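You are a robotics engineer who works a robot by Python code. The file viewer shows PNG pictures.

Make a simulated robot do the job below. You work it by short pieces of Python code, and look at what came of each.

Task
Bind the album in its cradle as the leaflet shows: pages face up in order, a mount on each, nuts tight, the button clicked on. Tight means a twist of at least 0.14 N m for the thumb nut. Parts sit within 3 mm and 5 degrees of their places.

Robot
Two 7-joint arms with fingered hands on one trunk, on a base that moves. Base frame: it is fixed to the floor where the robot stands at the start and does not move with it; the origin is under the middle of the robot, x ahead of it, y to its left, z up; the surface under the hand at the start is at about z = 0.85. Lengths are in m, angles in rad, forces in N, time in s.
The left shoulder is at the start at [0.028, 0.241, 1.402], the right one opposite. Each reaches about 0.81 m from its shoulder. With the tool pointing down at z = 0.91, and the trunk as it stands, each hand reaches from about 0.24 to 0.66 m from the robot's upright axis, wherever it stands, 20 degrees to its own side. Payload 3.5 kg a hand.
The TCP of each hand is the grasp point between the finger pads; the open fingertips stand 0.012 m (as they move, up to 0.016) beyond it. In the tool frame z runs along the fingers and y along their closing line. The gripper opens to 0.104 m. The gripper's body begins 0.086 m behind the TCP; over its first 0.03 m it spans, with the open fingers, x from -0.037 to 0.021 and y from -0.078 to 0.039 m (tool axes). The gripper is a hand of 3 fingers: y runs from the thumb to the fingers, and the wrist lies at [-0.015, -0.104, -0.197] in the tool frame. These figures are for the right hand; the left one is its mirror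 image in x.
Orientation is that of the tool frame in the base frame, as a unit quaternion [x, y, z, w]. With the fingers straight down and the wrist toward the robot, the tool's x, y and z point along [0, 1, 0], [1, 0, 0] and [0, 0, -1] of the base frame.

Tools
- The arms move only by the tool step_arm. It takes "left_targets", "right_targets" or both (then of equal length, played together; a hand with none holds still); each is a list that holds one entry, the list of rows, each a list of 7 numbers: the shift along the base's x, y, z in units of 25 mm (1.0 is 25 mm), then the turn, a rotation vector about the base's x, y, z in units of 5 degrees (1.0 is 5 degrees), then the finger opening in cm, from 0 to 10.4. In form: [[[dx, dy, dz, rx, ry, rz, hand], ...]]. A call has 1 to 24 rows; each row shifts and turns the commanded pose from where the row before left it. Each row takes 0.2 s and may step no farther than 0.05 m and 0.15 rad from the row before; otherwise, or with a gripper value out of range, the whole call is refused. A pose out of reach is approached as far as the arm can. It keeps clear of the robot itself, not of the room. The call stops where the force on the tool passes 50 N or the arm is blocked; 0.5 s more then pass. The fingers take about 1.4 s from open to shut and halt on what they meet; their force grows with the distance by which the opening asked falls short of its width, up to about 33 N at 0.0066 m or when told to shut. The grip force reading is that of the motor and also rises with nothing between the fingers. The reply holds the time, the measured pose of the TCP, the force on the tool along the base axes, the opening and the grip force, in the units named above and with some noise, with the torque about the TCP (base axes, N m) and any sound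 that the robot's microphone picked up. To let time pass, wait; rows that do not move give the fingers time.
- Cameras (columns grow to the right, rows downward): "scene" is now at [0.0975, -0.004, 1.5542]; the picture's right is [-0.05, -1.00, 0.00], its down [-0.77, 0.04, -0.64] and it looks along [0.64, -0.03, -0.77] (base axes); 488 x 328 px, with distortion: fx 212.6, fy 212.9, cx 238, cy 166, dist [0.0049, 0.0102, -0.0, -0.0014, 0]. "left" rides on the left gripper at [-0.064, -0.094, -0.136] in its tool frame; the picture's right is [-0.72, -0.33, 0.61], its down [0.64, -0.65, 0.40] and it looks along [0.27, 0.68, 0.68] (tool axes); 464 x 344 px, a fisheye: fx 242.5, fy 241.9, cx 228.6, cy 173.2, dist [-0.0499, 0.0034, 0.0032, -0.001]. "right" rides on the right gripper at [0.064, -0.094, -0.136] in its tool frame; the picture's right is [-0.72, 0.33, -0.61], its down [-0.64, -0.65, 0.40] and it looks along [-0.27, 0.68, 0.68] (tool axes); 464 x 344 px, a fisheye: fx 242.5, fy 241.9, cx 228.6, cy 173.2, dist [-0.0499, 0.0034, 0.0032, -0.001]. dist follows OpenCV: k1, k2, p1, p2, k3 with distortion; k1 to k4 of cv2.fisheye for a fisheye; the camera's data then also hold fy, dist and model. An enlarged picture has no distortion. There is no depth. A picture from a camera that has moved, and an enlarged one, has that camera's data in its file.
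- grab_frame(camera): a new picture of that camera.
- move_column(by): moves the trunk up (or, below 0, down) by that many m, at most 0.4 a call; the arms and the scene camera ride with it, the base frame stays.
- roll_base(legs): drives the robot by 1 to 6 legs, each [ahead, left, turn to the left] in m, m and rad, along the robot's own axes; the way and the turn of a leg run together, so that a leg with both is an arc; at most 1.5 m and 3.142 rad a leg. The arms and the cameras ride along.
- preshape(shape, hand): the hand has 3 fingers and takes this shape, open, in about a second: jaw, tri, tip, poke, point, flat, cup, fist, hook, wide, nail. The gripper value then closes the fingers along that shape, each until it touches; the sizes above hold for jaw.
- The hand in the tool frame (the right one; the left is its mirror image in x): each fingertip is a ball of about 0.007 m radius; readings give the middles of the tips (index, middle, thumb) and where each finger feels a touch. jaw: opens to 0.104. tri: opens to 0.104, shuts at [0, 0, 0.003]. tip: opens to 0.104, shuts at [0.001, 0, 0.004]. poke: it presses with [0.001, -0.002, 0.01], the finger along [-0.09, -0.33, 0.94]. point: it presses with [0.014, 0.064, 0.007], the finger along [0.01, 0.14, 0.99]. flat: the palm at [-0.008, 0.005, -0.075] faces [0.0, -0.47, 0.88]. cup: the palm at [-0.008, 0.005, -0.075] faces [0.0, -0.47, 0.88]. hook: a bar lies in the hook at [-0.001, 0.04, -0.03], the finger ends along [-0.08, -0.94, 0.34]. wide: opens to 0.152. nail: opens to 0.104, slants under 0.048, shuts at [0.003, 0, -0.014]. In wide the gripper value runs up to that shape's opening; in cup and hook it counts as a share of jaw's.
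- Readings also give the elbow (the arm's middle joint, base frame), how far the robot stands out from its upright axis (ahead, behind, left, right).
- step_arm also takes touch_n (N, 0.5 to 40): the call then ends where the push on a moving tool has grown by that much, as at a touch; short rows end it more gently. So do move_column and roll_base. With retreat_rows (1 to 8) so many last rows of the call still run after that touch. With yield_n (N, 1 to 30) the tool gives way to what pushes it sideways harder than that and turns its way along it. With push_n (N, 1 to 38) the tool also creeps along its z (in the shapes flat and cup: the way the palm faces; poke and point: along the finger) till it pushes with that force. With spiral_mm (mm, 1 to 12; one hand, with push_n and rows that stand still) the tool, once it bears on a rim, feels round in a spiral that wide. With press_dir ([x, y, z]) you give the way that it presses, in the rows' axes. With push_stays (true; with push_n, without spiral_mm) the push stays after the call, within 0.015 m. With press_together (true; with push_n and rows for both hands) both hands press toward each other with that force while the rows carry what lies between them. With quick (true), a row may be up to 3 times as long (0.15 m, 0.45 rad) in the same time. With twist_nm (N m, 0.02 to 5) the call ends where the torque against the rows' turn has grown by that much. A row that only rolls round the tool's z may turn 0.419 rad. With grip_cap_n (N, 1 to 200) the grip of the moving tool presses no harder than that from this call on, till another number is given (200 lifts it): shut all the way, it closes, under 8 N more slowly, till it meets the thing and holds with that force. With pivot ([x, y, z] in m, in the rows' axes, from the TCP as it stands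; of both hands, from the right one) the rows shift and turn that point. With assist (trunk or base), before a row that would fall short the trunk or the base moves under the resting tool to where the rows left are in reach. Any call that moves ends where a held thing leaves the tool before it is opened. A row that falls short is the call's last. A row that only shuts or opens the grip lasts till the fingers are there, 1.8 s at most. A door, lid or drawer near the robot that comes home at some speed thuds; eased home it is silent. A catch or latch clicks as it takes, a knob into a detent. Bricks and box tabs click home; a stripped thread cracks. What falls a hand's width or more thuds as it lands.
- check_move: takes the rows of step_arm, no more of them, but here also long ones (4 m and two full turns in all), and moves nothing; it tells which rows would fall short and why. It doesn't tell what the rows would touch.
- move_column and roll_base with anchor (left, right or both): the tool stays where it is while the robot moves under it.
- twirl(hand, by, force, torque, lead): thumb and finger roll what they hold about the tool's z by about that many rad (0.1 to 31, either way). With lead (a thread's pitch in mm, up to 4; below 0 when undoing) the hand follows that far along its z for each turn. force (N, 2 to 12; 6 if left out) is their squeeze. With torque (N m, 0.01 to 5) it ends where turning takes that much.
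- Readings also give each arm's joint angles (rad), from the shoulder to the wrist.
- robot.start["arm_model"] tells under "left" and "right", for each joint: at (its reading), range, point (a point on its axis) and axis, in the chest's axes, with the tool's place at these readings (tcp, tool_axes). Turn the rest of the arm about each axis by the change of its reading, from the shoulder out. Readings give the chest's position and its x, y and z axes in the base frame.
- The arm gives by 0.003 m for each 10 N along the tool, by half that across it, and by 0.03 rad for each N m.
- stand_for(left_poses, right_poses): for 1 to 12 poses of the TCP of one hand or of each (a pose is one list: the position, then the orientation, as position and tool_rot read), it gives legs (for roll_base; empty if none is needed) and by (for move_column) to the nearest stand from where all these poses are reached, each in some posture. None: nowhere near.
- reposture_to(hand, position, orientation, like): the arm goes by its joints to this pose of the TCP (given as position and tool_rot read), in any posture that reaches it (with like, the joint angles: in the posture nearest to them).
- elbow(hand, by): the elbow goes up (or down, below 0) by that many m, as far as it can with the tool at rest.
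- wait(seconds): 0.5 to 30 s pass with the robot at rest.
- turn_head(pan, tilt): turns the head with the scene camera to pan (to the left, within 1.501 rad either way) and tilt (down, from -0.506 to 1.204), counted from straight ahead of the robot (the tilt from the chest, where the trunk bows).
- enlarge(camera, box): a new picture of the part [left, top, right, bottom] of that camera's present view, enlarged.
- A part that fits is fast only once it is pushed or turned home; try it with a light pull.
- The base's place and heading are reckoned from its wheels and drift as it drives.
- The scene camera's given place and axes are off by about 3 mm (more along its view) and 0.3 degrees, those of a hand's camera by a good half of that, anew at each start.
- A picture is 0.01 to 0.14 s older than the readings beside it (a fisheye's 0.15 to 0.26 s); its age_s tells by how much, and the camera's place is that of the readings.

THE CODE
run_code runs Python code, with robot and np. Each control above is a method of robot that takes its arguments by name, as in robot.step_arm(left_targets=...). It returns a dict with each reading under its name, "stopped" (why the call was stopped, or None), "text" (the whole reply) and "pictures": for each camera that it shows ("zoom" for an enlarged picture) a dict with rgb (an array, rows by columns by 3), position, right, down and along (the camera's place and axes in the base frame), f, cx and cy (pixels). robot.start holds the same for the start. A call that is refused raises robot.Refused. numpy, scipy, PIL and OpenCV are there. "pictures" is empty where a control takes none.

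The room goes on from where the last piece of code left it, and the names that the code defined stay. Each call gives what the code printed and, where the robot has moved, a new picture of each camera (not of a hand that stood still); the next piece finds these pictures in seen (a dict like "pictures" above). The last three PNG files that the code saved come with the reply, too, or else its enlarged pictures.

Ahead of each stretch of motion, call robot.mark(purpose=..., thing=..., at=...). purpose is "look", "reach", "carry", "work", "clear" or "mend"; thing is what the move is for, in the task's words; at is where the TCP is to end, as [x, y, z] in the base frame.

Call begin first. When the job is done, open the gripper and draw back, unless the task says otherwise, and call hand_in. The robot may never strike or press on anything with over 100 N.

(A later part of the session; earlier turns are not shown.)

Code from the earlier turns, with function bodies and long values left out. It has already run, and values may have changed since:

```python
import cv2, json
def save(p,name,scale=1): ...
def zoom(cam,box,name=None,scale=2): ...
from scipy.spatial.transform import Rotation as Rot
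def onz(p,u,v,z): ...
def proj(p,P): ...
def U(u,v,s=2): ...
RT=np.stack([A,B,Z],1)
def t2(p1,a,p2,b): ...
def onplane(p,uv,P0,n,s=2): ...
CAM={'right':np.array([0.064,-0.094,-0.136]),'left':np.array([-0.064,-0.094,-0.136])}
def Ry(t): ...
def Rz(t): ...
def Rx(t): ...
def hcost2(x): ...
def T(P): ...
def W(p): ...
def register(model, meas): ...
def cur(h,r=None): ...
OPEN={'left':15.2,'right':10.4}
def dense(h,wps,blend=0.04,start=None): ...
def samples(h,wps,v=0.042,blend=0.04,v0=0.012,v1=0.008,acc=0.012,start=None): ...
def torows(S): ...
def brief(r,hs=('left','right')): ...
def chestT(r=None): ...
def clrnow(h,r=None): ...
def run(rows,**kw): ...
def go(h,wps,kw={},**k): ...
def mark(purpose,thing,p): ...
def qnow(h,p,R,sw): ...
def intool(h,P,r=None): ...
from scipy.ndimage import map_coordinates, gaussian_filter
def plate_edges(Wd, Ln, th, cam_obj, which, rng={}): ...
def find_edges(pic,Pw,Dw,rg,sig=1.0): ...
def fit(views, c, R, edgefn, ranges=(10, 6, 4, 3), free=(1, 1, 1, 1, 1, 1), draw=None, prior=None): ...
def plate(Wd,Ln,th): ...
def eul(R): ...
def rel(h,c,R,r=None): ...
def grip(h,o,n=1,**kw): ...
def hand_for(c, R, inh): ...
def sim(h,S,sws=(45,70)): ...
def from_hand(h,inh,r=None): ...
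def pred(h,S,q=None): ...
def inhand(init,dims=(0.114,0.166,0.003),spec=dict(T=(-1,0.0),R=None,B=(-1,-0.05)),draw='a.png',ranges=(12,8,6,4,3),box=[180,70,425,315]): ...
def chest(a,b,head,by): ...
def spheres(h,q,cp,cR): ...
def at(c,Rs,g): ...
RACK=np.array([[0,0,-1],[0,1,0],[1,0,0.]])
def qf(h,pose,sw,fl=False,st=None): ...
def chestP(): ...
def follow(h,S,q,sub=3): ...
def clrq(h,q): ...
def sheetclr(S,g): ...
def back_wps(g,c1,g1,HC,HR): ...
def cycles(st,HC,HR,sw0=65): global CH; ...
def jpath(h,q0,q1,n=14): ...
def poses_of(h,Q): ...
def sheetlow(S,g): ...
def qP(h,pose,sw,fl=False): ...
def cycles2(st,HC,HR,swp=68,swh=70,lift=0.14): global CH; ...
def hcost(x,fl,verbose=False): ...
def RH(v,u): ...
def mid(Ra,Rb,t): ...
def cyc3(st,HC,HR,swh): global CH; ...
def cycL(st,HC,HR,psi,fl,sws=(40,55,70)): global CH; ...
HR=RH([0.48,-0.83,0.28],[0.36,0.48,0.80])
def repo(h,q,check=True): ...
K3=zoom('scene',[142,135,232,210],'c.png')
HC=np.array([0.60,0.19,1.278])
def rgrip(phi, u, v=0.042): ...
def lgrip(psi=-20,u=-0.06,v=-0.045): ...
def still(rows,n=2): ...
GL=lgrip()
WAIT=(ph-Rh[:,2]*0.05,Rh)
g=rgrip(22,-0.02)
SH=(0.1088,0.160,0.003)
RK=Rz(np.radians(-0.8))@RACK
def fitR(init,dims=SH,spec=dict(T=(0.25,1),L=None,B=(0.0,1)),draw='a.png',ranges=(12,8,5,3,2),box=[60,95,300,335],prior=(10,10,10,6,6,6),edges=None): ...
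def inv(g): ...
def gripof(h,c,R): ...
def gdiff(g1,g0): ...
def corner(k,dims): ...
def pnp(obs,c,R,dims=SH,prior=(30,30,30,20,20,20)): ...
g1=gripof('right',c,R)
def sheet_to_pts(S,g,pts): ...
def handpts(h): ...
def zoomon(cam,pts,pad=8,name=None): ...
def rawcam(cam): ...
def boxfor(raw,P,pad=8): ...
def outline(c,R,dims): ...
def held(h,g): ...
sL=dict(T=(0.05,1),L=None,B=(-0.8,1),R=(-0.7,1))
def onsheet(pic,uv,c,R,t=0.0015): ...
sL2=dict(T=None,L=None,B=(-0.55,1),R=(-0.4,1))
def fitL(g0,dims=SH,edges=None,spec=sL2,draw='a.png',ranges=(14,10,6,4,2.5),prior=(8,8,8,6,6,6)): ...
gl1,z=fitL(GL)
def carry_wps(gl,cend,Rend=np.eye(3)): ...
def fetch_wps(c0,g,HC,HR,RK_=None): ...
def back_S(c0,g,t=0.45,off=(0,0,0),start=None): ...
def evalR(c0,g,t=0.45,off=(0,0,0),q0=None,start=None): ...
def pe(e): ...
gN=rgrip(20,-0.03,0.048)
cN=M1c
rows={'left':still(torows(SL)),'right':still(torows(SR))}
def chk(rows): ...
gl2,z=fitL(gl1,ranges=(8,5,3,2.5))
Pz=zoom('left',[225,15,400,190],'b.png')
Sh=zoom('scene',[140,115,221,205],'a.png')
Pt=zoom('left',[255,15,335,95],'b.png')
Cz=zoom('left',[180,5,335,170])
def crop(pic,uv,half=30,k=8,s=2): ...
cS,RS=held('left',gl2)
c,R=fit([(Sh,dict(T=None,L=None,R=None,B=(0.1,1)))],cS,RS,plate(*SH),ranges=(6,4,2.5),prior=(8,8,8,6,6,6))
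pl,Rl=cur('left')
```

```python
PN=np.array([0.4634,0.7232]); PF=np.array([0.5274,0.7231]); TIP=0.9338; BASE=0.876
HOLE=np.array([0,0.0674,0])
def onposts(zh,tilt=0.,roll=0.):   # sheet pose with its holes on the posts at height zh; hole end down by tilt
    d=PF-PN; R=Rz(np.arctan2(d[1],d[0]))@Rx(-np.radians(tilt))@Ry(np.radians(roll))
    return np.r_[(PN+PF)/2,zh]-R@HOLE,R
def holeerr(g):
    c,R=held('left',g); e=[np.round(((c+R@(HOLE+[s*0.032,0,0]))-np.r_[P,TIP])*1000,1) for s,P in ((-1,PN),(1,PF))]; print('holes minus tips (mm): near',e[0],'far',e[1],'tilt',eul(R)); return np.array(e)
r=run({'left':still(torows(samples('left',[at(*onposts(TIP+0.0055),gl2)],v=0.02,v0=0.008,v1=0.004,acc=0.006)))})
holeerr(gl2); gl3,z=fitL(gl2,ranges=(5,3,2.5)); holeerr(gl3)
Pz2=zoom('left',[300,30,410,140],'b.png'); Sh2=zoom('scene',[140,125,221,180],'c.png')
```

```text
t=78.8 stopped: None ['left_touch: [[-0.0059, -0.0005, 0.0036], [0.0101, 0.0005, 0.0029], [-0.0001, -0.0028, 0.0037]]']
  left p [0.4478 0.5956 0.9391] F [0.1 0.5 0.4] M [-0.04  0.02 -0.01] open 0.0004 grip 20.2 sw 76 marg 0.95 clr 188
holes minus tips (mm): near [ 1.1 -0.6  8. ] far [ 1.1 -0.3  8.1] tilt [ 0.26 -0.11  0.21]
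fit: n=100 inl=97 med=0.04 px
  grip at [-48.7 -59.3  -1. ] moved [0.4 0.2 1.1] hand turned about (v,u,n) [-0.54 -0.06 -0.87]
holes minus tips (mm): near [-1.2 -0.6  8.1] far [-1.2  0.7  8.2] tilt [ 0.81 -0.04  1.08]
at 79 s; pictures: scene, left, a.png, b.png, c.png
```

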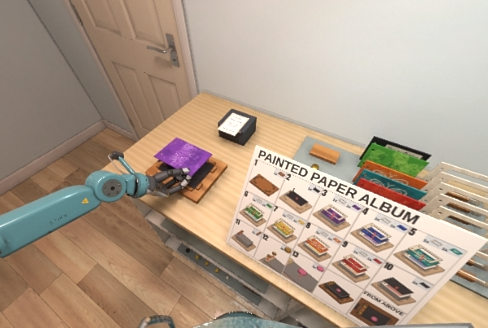

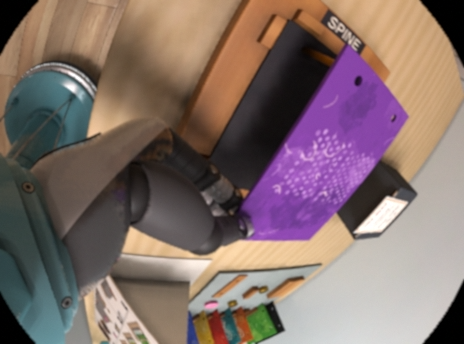

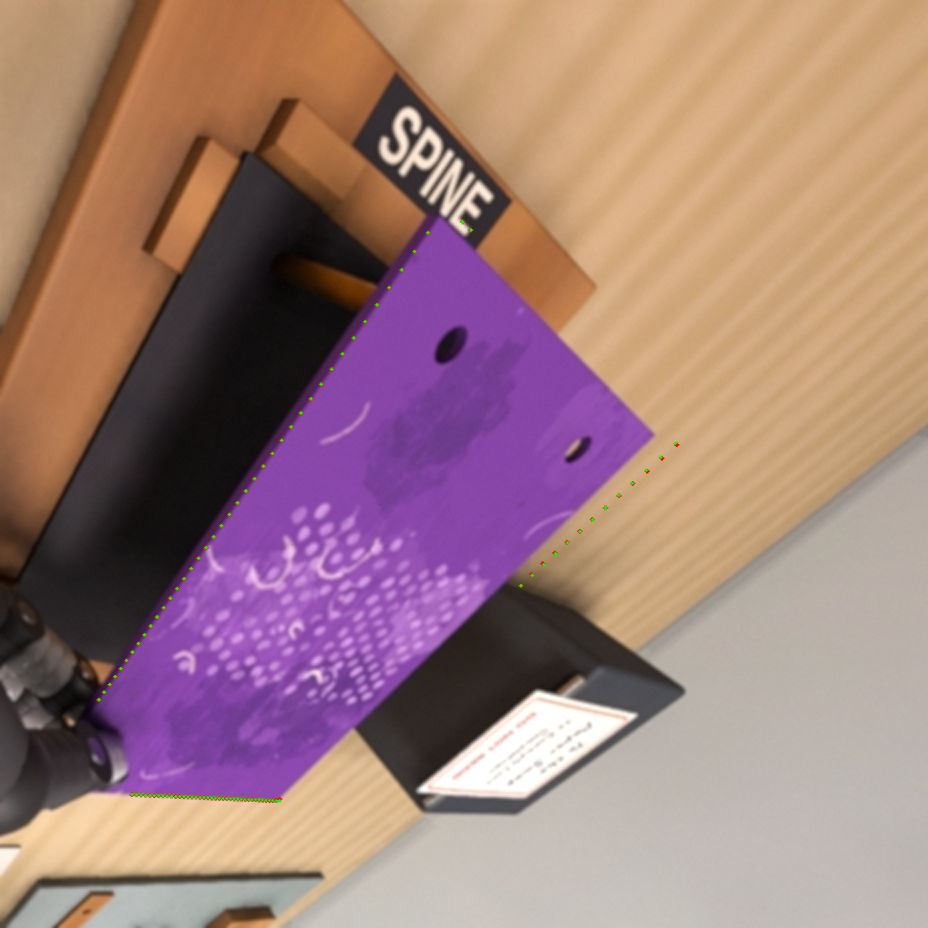

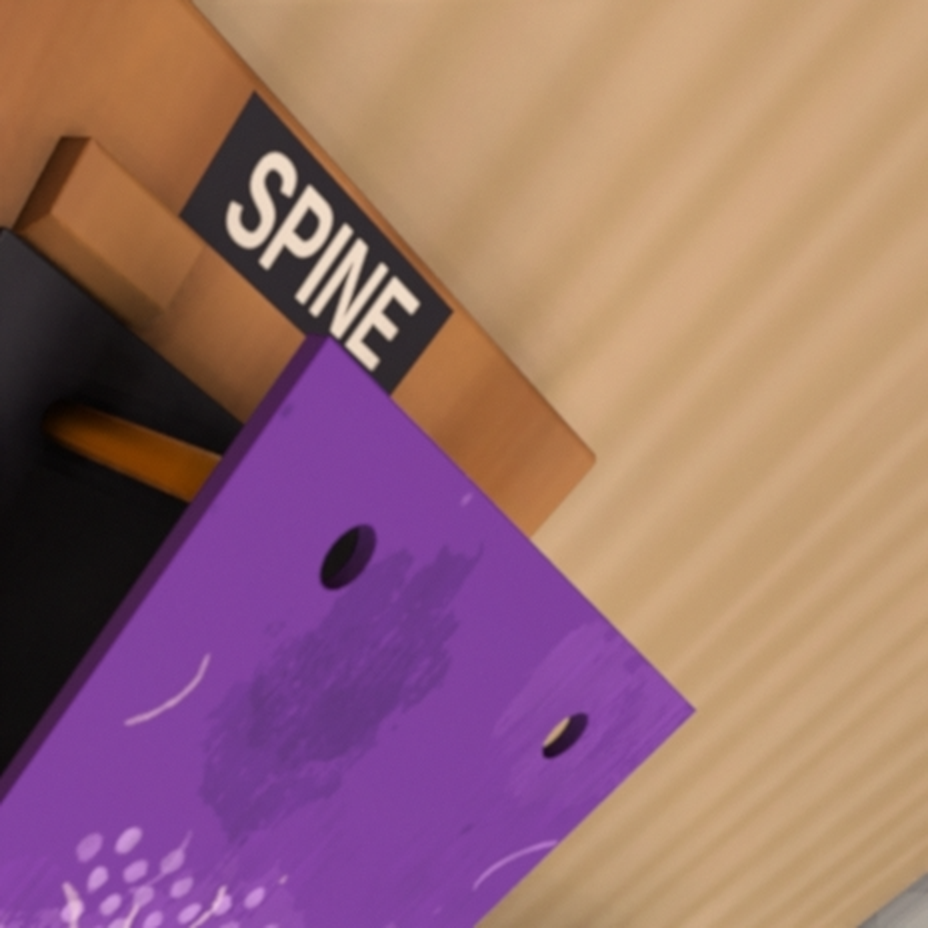

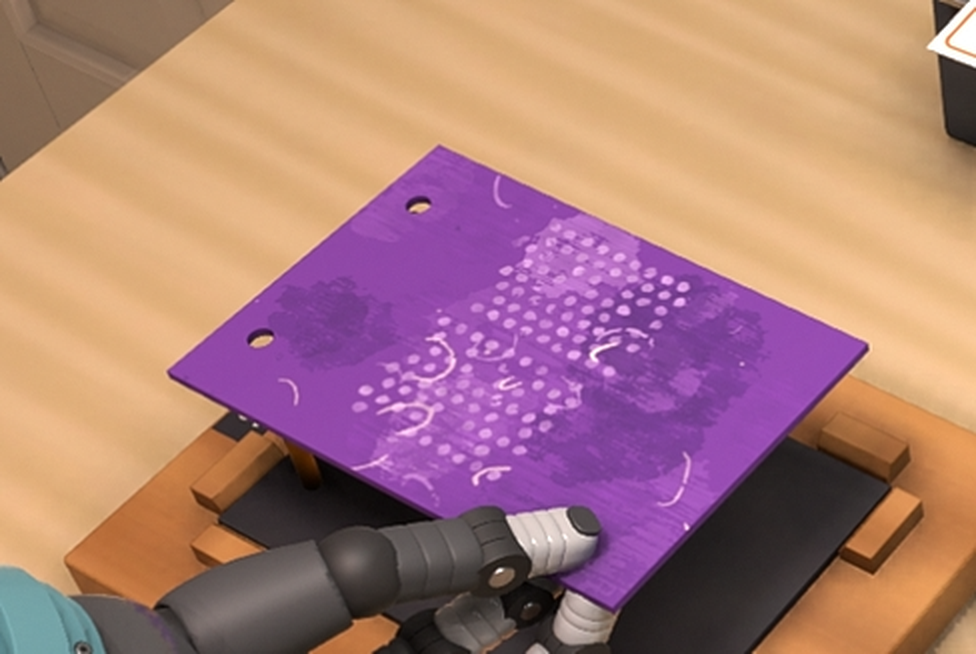

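```python
gl3,z=fitL(gl2); holeerr(gl3)
for P,a,b in ((PN,(260,338),(348,557)),(PF,(419,206),(565,735))):
    h,e=t2(Sh2,a,Pz2,b); print(np.round((h-np.r_[P,TIP])*1000,1),e)
print('near foot',T(onz(Pz2,*U(65,424),BASE)))
```

```text
fit: n=166 inl=164 med=0.10 px
  grip at [-49.1 -59.2  -0.6] moved [-0.   0.3  1.5] hand turned about (v,u,n) [ 1.16 -1.42  0.66]
holes minus tips (mm): near [ 2.5 -1.1  3.5] far [ 2.5 -1.5  2. ] tilt [-0.9   1.31 -0.45]
[ 1.5 -1.2  5. ] 0.5
[ 2.4 -1.5  3.3] 0.3
near foot [0.4636 0.7231 0.876 ]
at 79 s; pictures: a.png
```

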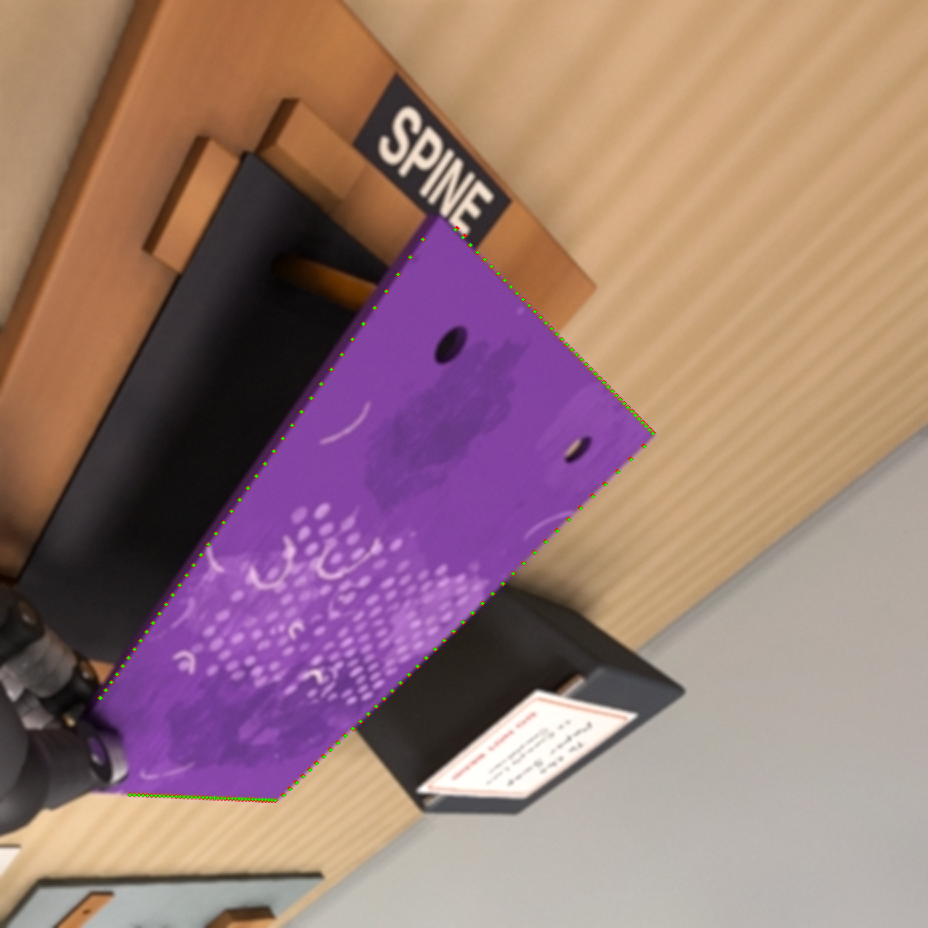

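```python
def step(h,dp,drot=(0,0,0),pivot=None,n=1,st=2,o=None,**kw):
    p,R=cur(h); dR=Rot.from_rotvec(np.radians(drot)).as_matrix(); piv=p if pivot is None else np.array(pivot)
    p1=piv+np.array(dp)+dR@(p-piv); o=OPEN[h] if o is None else o
    row=[float(x) for x in np.r_[RT@(p1-p)/0.025/n,RT@np.array(drot)/5/n,o]]
    return run({h:[row]*n+[[0,0,0,0,0,0,o]]*st},**kw)
HM=lambda g:(lambda c,R:c+R@HOLE)(*held('left',g))
p0,R0=cur('left')
r=step('left',[-0.0021,0.0013,0.001],(0,-1.0,0.35),pivot=HM(gl3))
p1,R1=cur('left'); print(np.round((p1-p0)*1000,1),eul(R1@R0.T)); holeerr(gl3)
gl4,z=fitL(gl3,draw=None); e=holeerr(gl4)
```

```text
t=79.5 stopped: None ['left_touch: [[-0.006, 0.0002, 0.0035], [0.0101, -0.0005, 0.0027], [0.0002, -0.0033, 0.0025]]']
  left p [0.4456 0.5963 0.939 ] F [ 0.4 -0.2  0.7] M [0.   0.04 0.  ] open 0.0004 grip 20.3 sw 76 marg 0.95 clr 189
[-2.2  0.7 -0.1] [-0.11 -0.57  0.  ]
holes minus tips (mm): near [ 0.3 -0.4  3.3] far [ 0.3 -0.8  2.5] tilt [-1.    0.74 -0.45]
fit: n=166 inl=166 med=0.10 px
  grip at [-49.3 -59.4   0.3] moved [-0.2 -0.2  0.9] hand turned about (v,u,n) [ 0.14  0.11 -0.07]
holes minus tips (mm): near [ 0.3 -0.2  2.1] far [ 0.3 -0.6  1.4] tilt [-1.15  0.63 -0.38]
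at 80 s; pictures: scene, left, 230_zoom.png
```

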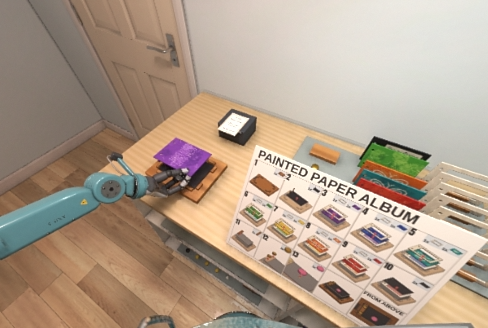

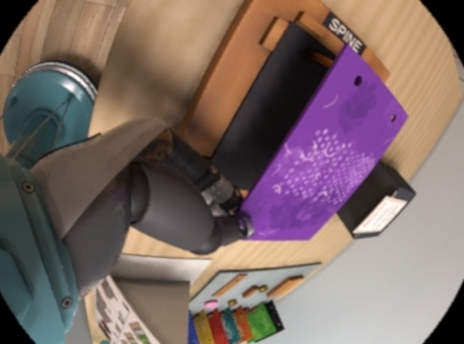

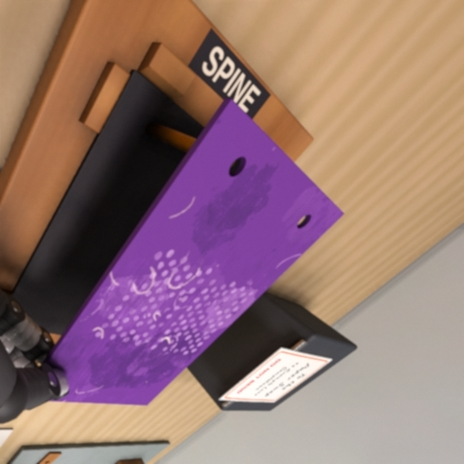

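```python
r=step('left',[0,0.0004,-0.011],n=3,st=2,touch_n=2.5)
holeerr(gl4); Pz3=zoom('left',[300,30,410,140],'b.png')
```

```text
t=80.7 stopped: None ['left_touch: [[-0.0062, -0.0011, 0.0039], [0.0102, 0.0002, 0.0033], [0.0, -0.0031, 0.0029]]']
  left p [0.4456 0.5975 0.9266] F [-0.4  0.6  0. ] M [-0.02 -0.01 -0.02] open 0.0004 grip 19.8 sw 76 marg 0.98 clr 189
holes minus tips (mm): near [  0.3   0.9 -10.3] far [  0.3   0.6 -11. ] tilt [-1.15  0.63 -0.38]
at 81 s; pictures: scene, left, b.png
```

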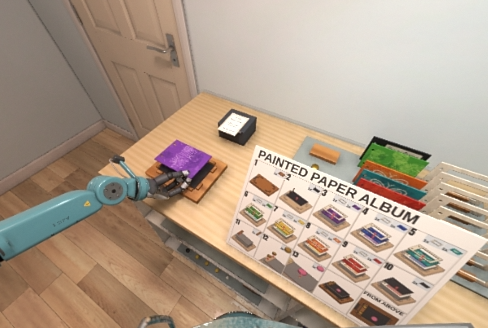

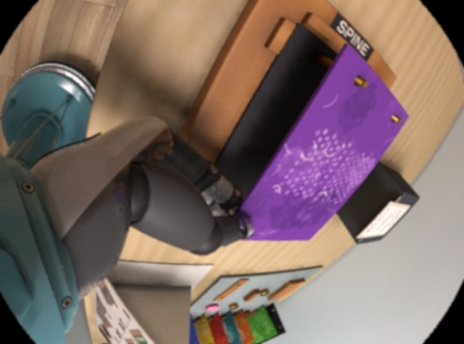

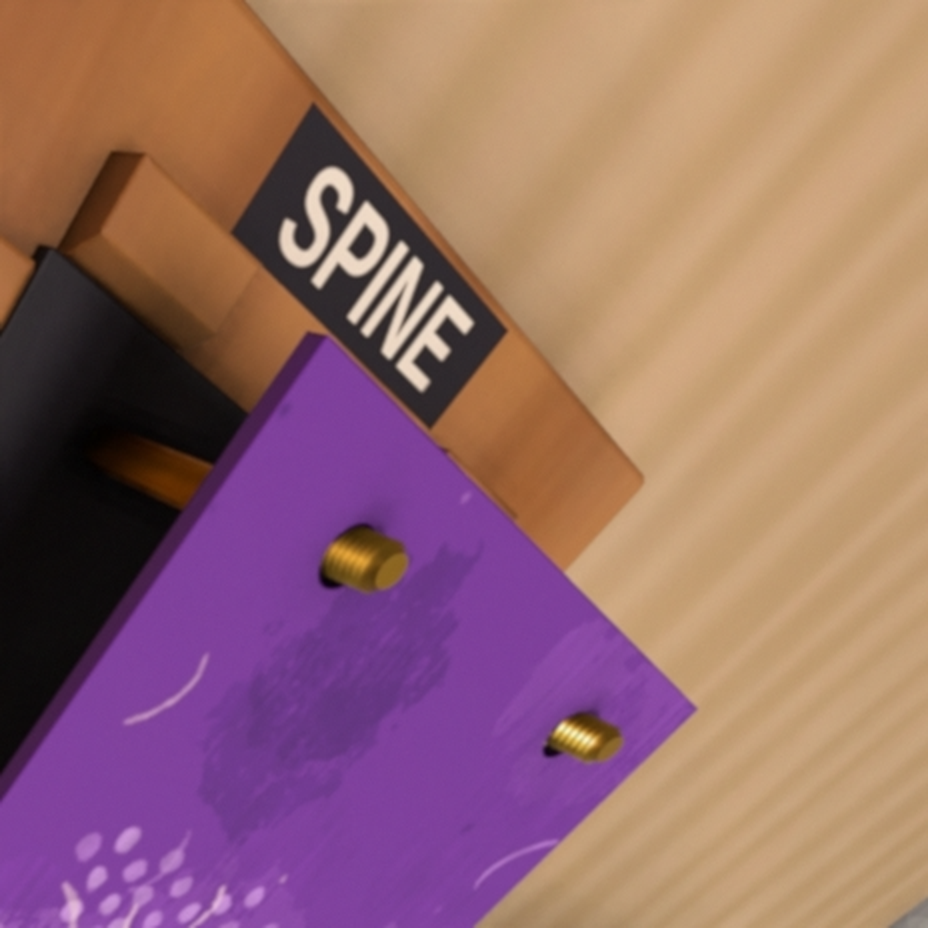

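```python
gl5=gl4
tgt=at(*onposts(0.897,11.0),gl5); print(tgt[0])
S=samples('left',[tgt],v=0.012,v0=0.008,v1=0.006,acc=0.004)
# keep the holes on the posts all the way: interpolate about the hole line
def slide_rows(g,zh,tilt,n):
    c,R=held('left',g); h0=c+R@HOLE; c1,R1=onposts(zh,tilt); h1=c1+R1@HOLE; S=[]
    for t in np.linspace(0,1,n+1):
        Rt=mid(R,R1,t); p,Rh=at(h0+(h1-h0)*t-Rt@HOLE,Rt,g); S.append((p,Rot.from_matrix(Rh),OPEN['left']))
    return torows(S)
r=run({'left':still(slide_rows(gl5,0.897,11.0,5),1)},touch_n=4)
holeerr(gl5); Sh3=zoom('scene',[135,125,235,205],'c.png')
```

```text
[0.4459 0.5988 0.9215]
t=82.2 stopped: None ['left_touch: [[-0.0059, -0.0009, 0.0044], [0.0104, 0.0005, 0.0033], [-0.0002, -0.0029, 0.0033]]']
  left p [0.4461 0.5982 0.9231] F [-0.1  0.3 -0.5] M [-0.05  0.01  0.02] open 0.0004 grip 19.9 sw 72 marg 1.10 clr 191
holes minus tips (mm): near [  0.3  -0.7 -35.4] far [  0.3  -0.7 -35.2] tilt [-11.11  -0.2   -0.11]
at 82 s; pictures: scene, left, c.png
```

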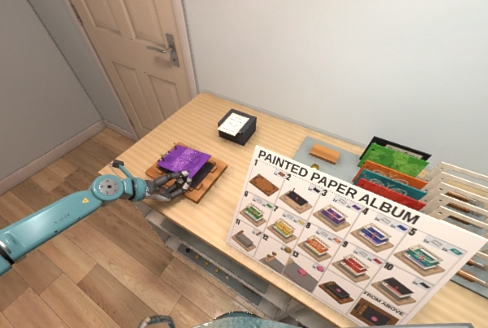

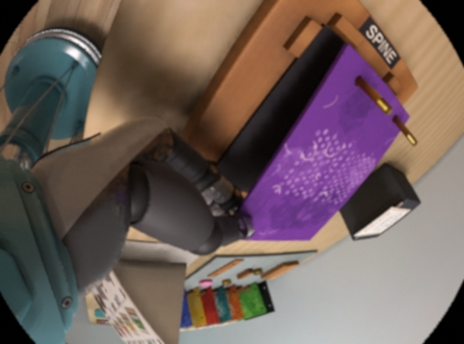

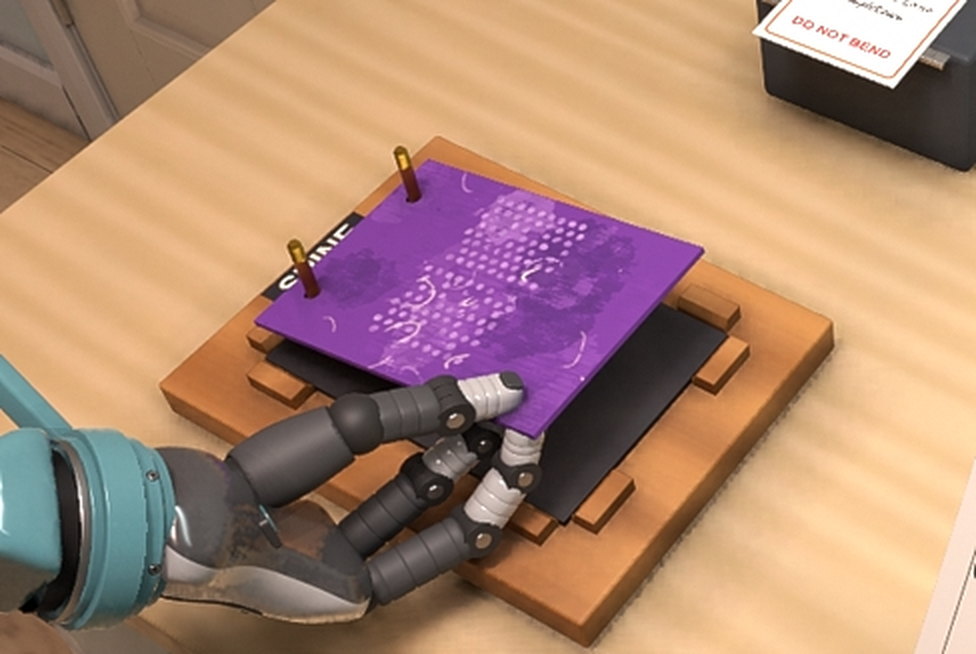

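```python
def release_rows(o=0.8):
    d=RT@np.array([-1.,0.1,0])/0.025
    return [[0,0,0,0,0,0,o]]+[[*map(float,d*s),0,0,0,o] for s in (0.012,0.016,0.010)]
pl,Rl=cur('left'); mark('clear','purple page',pl+[-0.038,0.004,0])
r=run({'left':still(release_rows(),2)})
Sh3=zoom('scene',[135,125,235,205],'c.png'); Lz=zoom('left',[230,40,440,250],'b.png')
```

```text
t=84.5 stopped: None []
  left p [0.4093 0.6027 0.923 ] F [ 0.2  1.1 -0.2] M [ 0.   -0.01  0.  ] open 0.0068 grip 0.1 sw 76 marg 0.99 clr 195
at 85 s; pictures: scene, left, c.png, b.png
```

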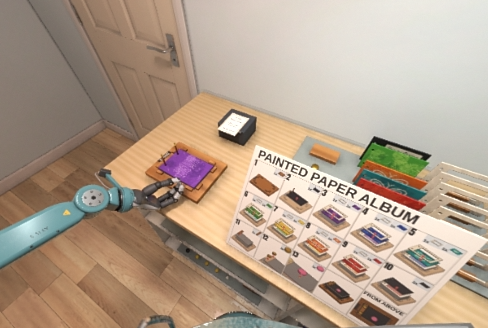

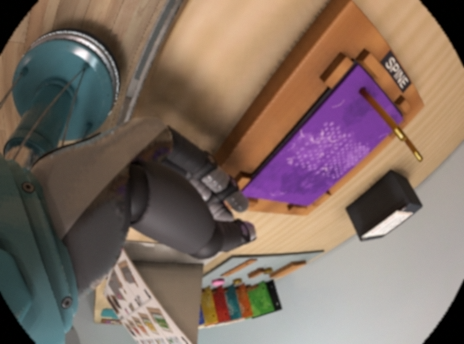

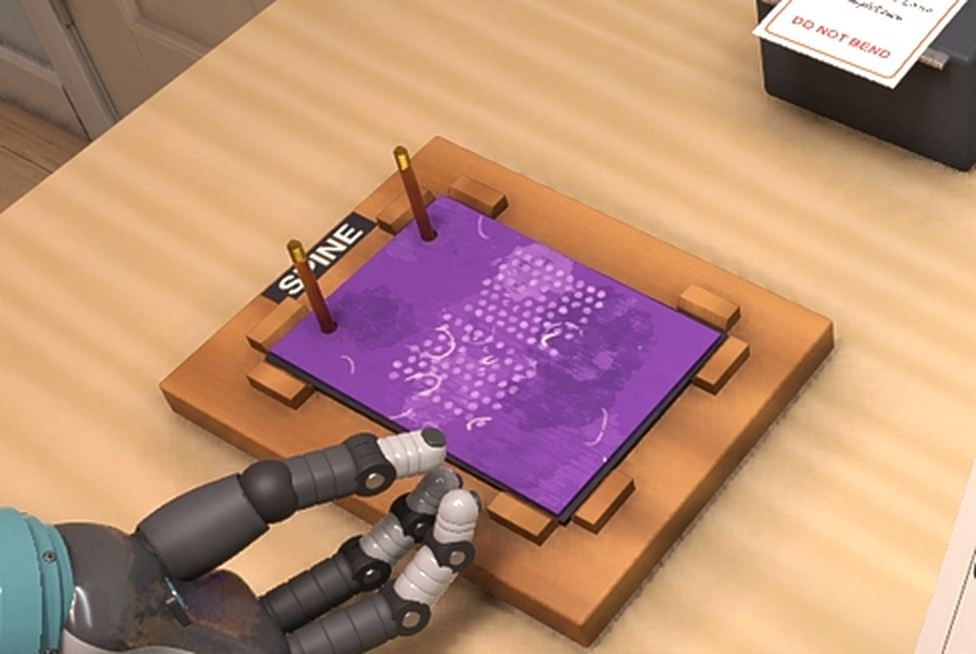

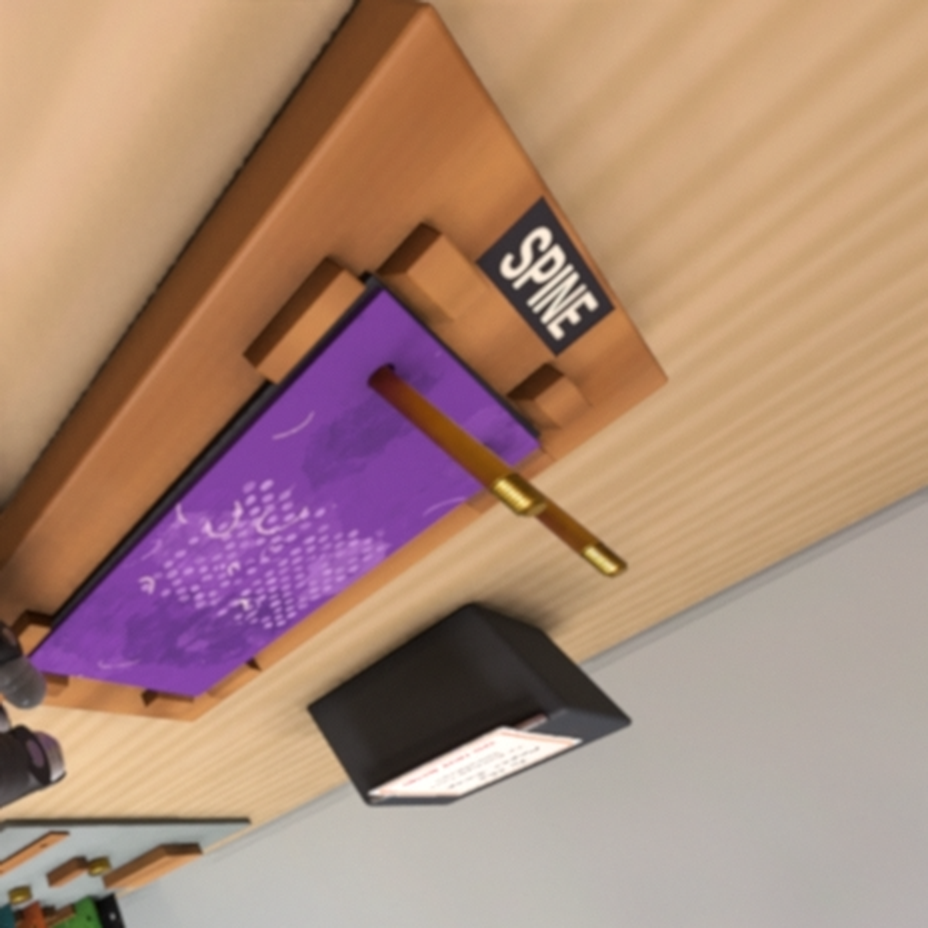

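```python
WIN=dict(ul=0.0505,ur=-0.0655,v=0.0405)
def frame_edges(cam,spec):
    E=plate_edges(*SH,cam,[k for k in spec if k in 'TBLR'],{k:v for k,v in spec.items() if v}); th=SH[2]; s=np.sign(cam[2])
    for k in spec:
        if k in 'tblr':
            lo,hi=spec[k] or (-1,1); t=np.linspace(lo*0.94,hi*0.94,30); uc=(WIN['ul']+WIN['ur'])/2; uh=(WIN['ul']-WIN['ur'])/2
            if k in 'tb':
                sg=1 if k=='t' else -1; facing=cam[0]*sg<WIN['v']; n=(-th/2 if facing else th/2)*s
                E.append((np.stack([np.full(30,sg*WIN['v']),uc+t*uh,np.full(30,n)],1),np.tile([0,1.,0],(30,1))))
            else:
                u=WIN['ul'] if k=='l' else WIN['ur']; facing=(cam[1]<u) if k=='l' else (cam[1]>u); n=(-th/2 if facing else th/2)*s
                E.append((np.stack([t*WIN['v'],np.full(30,u),np.full(30,n)],1),np.tile([1.,0,0],(30,1))))
    return E
def overlay(pic,c,R,dims,name,win=False):
    im=cv2.resize(pic['rgb'],None,fx=2,fy=2,interpolation=cv2.INTER_CUBIC); w,l,t=dims
    loops=[[[w/2,l/2,t/2],[w/2,-l/2,t/2],[-w/2,-l/2,t/2],[-w/2,l/2,t/2]]]+[[[s*0.032+0.00375*np.cos(a),0.0674+0.00375*np.sin(a),t/2] for a in np.linspace(0,6.28,16)] for s in (-1,1)]
    if win: loops.append([[WIN['v'],WIN['ul'],t/2],[WIN['v'],WIN['ur'],t/2],[-WIN['v'],WIN['ur'],t/2],[-WIN['v'],WIN['ul'],t/2]])
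    for L in loops: cv2.polylines(im,[np.round((2*proj(pic,W(c+np.array(L)@R.T))+.5)*8).astype(np.int32)],True,(0,255,0),1,cv2.LINE_AA,3)
    save(im,name)
K6=zoom('right',boxfor(rawcam('right'),outline(cN,RK,SH),14),'b.png'); overlay(K6,cN,RK,SH,'a.png',True)
```

```text
at 85 s; pictures: b.png, a.png
```

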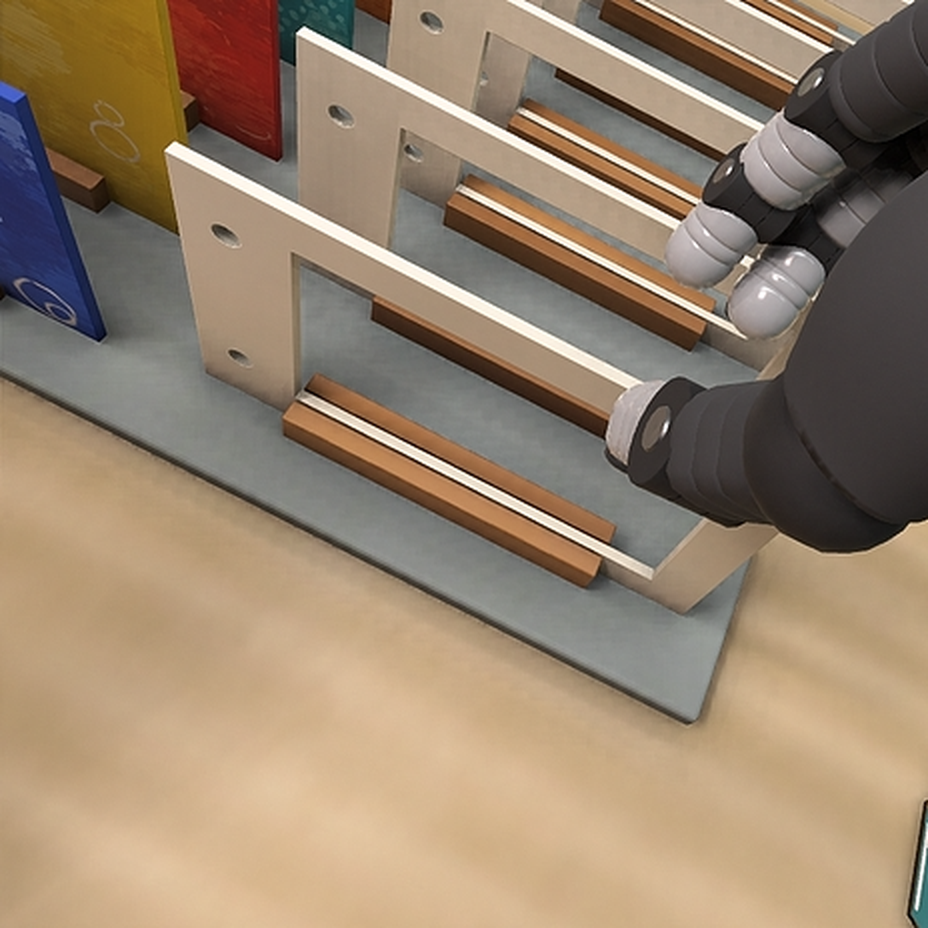

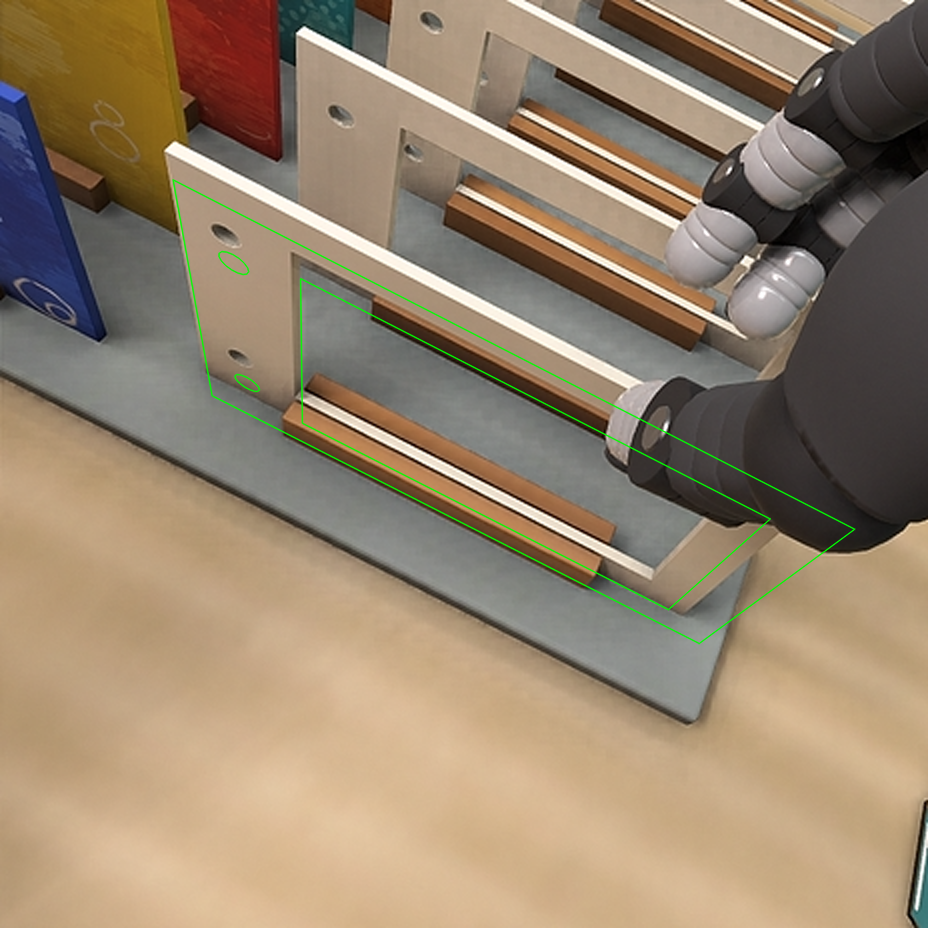

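```python
def corner(k,dims): 
    w,l,t=dims; return dict(TL=[w/2,l/2,t/2],TR=[w/2,-l/2,t/2],BL=[-w/2,l/2,t/2],BR=[-w/2,-l/2,t/2],HT=[0.032,0.0674,t/2],HB=[-0.032,0.0674,t/2])[k]
c,R=pnp([(K6,dict(TL=(164,154),BL=(207,373),BR=(685,613),HT=(226,235),HB=(238,357)))],cN,RK,SH,prior=(30,30,30,2,2,2)); print(c,eul(R@RACK.T))
print('win',onsheet(K6,(292,252),c,R),onsheet(K6,(652,578),c,R))
c,R=fit([(K6,dict(T=(-0.3,1),L=None,R=(-1,-0.2),B=(0.65,1)))],c,R,frame_edges,ranges=(3,2),prior=(5,5,5,1.5,1.5,1.5)); print(c,eul(R@RACK.T)); overlay(K6,c,R,SH,'a.png',True)
print('m1 TL',T(onz(K6,*U(164,154),c[2]+0.0544)),'m2 TL',T(onz(K6,*U(296,35),c[2]+0.0544)),'holes',[T(onz(K6,*U(*uv),c[2]+0.032)) for uv in [(226,235),(341,116),(431,21)]])
print('blue TR',T(onz(K6,*U(10,104),0.9705)),'BR',T(onz(K6,*U(96,340),0.8617)))
cM1,RM1=c,R
```

```text
pnp res [ 0.3 -0.5 -0.5 -0.4 -0.1 -0.1 -0.7  0.5  1.   0.6]
[ 0.5962 -0.1324  0.9139] [-0.11 -0.06 -0.55]
win [0.04   0.05   0.0015] [-0.0408 -0.0649  0.0015]
fit: n=158 inl=158 med=0.08 px
[ 0.5961 -0.1315  0.9132] [-0.39  0.5  -1.02]
m1 TL [ 0.5954 -0.0521  0.9676] m2 TL [ 0.6399 -0.0525  0.9676] holes [array([ 0.5959, -0.0648,  0.9452]), array([ 0.6398, -0.0654,  0.9452]), array([ 0.6842, -0.0657,  0.9452])]
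blue TR [ 0.5885 -0.0229  0.9705] BR [ 0.5892 -0.0222  0.8617]
at 85 s; pictures: a.png
```

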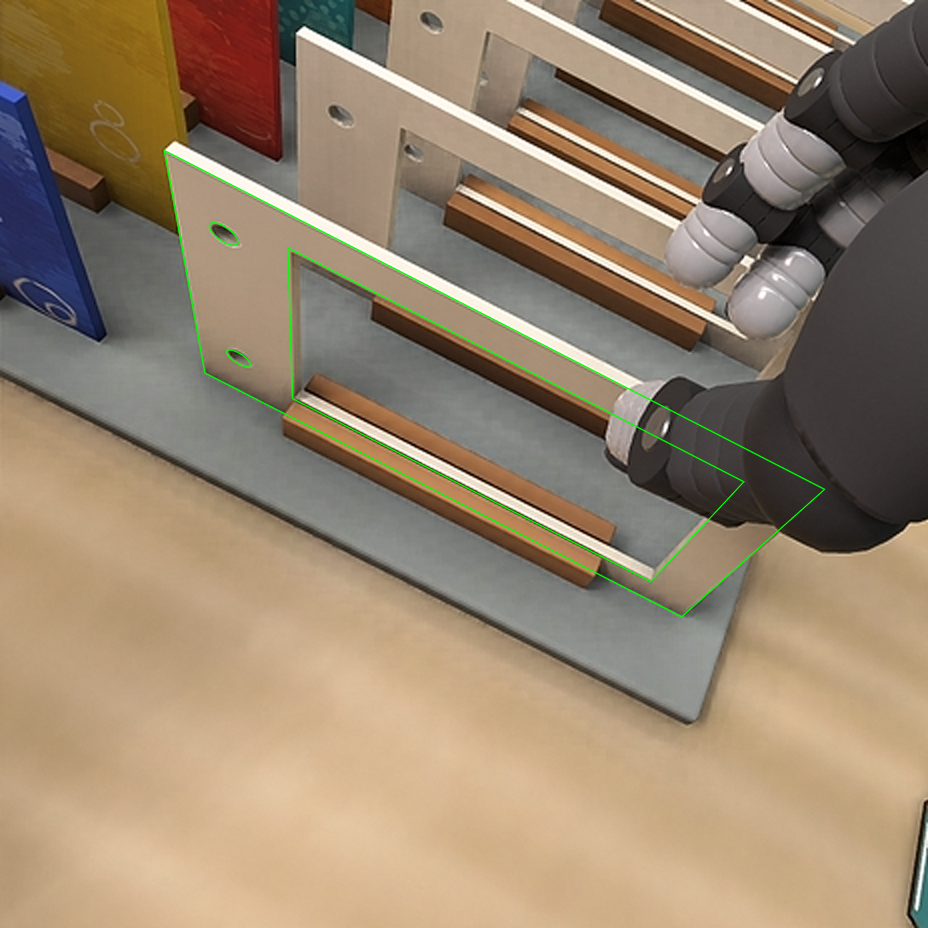

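```python
DEV=g[1].T@g1[1]        # how a sheet typically settles in the right pinch (tool axes)
def settled(g): return g[0],g[1]@DEV
def ret_S(o=2.6):
    p,R=cur('left'); w=[(p+[-0.005,0.0,0.05],R,o),(*at([0.52,0.61,1.15],mid(HR,np.eye(3),0.85),GL),o),(*at([0.565,0.42,1.262],mid(HR,np.eye(3),0.4),GL),o),(*WAIT,o)]
    return samples('left',w,blend=0.08)
def gap(SR,gR,SL):
    n=max(len(SR),len(SL)); m=9
    for i in range(n):
        a=SR[min(i,len(SR)-1)]; b=SL[min(i,len(SL)-1)]
        pts=b[0]+np.array([[0,0.022,0.004],[0,-0.022,0.004],[0,0.035,-0.04],CAM['left']])@b[1].as_matrix().T
        m=min(m,sheet_to_pts([a],gR,pts))
    return m
def pick(name,c0,R0,g):
    pg,Rg=at(c0,R0,g); p,R=cur('right'); mark('reach',name,pg)
    S=samples('right',[(pg+[0,0,0.022],Rg,2.2),(pg,Rg,2.2)],v=0.018,v0=0.008,v1=0.005,acc=0.007,blend=0.01); Q=pred('right',S)
    r=run({'right':torows(S)})
    if r['stopped']: return False
    print('  off target mm',np.round((cur('right')[0]-pg)*1000,1))
    r=grip('right',0.0,grip_cap_n=20); t=r.get('right_touch')
    return t is not None and not r['stopped']
def fetch(name,c0,R0,g,go_=True):
    gs=settled(g); p,R=cur('right'); c0=p-R0@g[0]
    w=fetch_wps(c0,gs,HC,HR,R0); w[0]=(p+[0,0,0.135],R)
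    SR=samples('right',w,blend=0.04,v0=0.008); SL=ret_S(); QR=pred('right',SR); QL=pred('left',SL)
    sc_,gp=sheetclr(SR,gs),gap(SR,gs,SL); print('  sheet-leaflet %.3f sheet-left %.3f'%(sc_,gp))
    rows={'left':still(torows(SL)),'right':still(torows(SR))}
    ok=min(clrq('right',q) for q in QR)>0.015 and min(clrq('left',q) for q in QL)>0.02 and sc_>0.03 and gp>0.03 and chk(rows)
    if ok and go_:
        mark('carry',name,w[-1][0]); r=run(rows); return not r['stopped']
    return False
cM=np.array([0.596,-0.132,0.9145]); gR=gN
if pick('mount',cM,RK,gR): print(fetch('mount',cM,RK,gR))
```

```text
right rows 5 sw [37, 37, 36, 36, 36] 36 marg 0.56 clr 97 end [-0.45  0.39  1.14  1.9   1.08 -1.33 -0.05] err 0.0000
t=85.8 stopped: None []
  right p [ 0.5951 -0.1627  0.9669] F [ 0.6 -0.2  0.5] M [-0.01 -0.02  0.  ] open 0.0221 grip 0.1 sw 37 marg 0.61 clr 96
  off target mm [-0.5  0.7  0.6]
t=87.4 stopped: None ['right_touch: [[0.0025, 0.0008, 0.0031], [-0.0098, 0.0013, 0.0026], [-0.0002, -0.0028, 0.0024]]']
  right p [ 0.5951 -0.1628  0.9672] F [0.1 0.5 0. ] M [ 0.03 -0.02  0.  ] open 0.0015 grip 20.5 sw 37 marg 0.61 clr 96
right rows 17 sw [37, 36, 35, 32, 32, 34, 38, 41, 41] 41 marg 0.26 clr 96 end [-0.12  0.92  0.74  2.12  1.76 -1.19  1.58] err 0.0000
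left rows 18 sw [76, 78, 76, 72, 69, 67, 66, 67, 69] 69 marg 0.47 clr 54 end [ 1.24  0.22 -1.31  1.81 -2.29  0.62 -0.72] err 0.0000
  sheet-leaflet 0.079 sheet-left 0.043
['every row is in reach']
t=91.7 stopped: None ['right_touch: [[0.0079, -0.001, 0.0032], [-0.0108, 0.0023, 0.0032], [0.0006, -0.0031, 0.0031]]']
  left p [0.5383 0.2503 1.2168] F [-0.1  0.1 -0.9] M [-0.02  0.   -0.01] open 0.0232 grip 0.1 sw 69 marg 0.55 clr 58
  right p [0.6131 0.1314 1.2665] F [ 0.1 -0.4  0.3] M [ 0.   -0.01  0.02] open 0.0 grip 19.8 sw 41 marg 0.39 clr 109
True
at 92 s; pictures: scene, right, left
```

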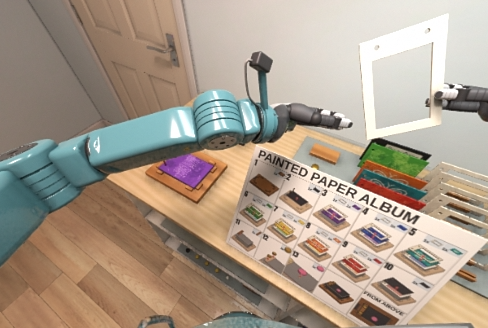

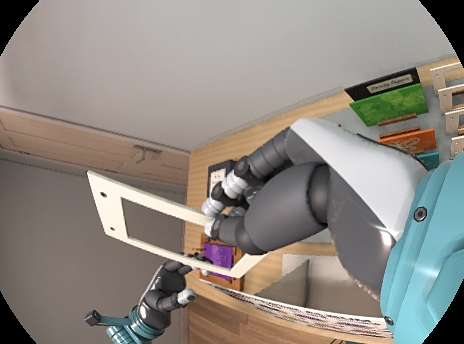

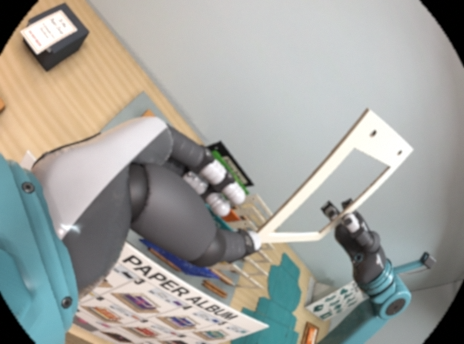

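```python
def coarse(views,c,R,piv,edgefn,span=10,stepd=1.25,sig=2.0):
    pre=[]
    for pic,spec in views:
        im=gaussian_filter(pic['rgb'].astype(float),(sig,sig,0)); gy,gx=np.gradient(im,axis=(0,1))
        E=edgefn((T(pic['position'])-c)@R,spec); P=np.vstack([e[0][::2] for e in E]); D=np.vstack([e[1][::2] for e in E])
        a=proj(pic,W(c+P@R.T)); b=proj(pic,W(c+(P+D*1e-3)@R.T)); t=b-a; t/=np.linalg.norm(t,axis=1)[:,None]
        pre.append((pic,P,np.stack([-t[:,1],t[:,0]],1),gx,gy))
    ax=np.arange(-span,span+.01,stepd); G=np.stack(np.meshgrid(ax,ax,ax,indexing='ij'),-1).reshape(-1,3); dR=Rot.from_rotvec(np.radians(G)).as_matrix()
    pv=(piv-c)@R; sc=np.zeros(len(G))
    for pic,P,nr,gx,gy in pre:
        Q=piv+np.einsum('gij,nj->gni',R@dR,P-pv); uv=proj(pic,W(Q.reshape(-1,3))).reshape(len(G),-1,2)
        H,Wd=gx.shape[:2]; x=np.clip(np.round(uv[...,0]).astype(int),0,Wd-1); y=np.clip(np.round(uv[...,1]).astype(int),0,H-1)
        sc+=np.sqrt(np.linalg.norm(gx[y,x]*nr[None,:,0,None]+gy[y,x]*nr[None,:,1,None],axis=2)).mean(1)
    k=sc.argmax(); R1=R@dR[k]; print('  coarse',G[k],'score %.2f (median %.2f)'%(sc[k],np.median(sc))); return piv-R1@pv,R1
sLm=dict(T=(0.05,1),L=None,B=(-0.8,1),R=(-0.6,1),l=None,b=(-0.6,1),t=(0.0,1))
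def measure_ho(gR,mount,dims=SH,span=10):
    cE,RE=held('right',settled(gR)); z=zoom('left',boxfor(rawcam('left'),outline(cE,RE,dims),22)); ef=frame_edges if mount else plate(*dims); sp=sLm if mount else sL
    c,R=coarse([(z,sp)],cE,RE,cur('right')[0],ef,span)
    c,R=fit([(z,sp)],c,R,ef,ranges=(7,5,3,2.5),prior=(6,6,6,4,4,4)); overlay(z,c,R,dims,'a.png',mount)
    print('  at hand-over',np.round((c-HC)@HR*1000,1),eul(HR.T@R)); gdiff(gripof('right',c,R),gR); return c,R
cs,Rs_=measure_ho(gR,True); zoom('right',[170,170,270,270],'b.png');
```

```text
coarse [ 6.25 -1.25  2.5 ] score 4.02 (median 1.63)
fit: n=205 inl=192 med=0.07 px
  at hand-over [-1.  -2.9  1.9] [ 6.2  -1.6   2.91]
  grip at [ 51.2 -32.3   0.1] moved [-0.6 -1.   0.1] hand turned about (v,u,n) [-9.17 -1.59 -3.73]
at 92 s; pictures: a.png, b.png
```

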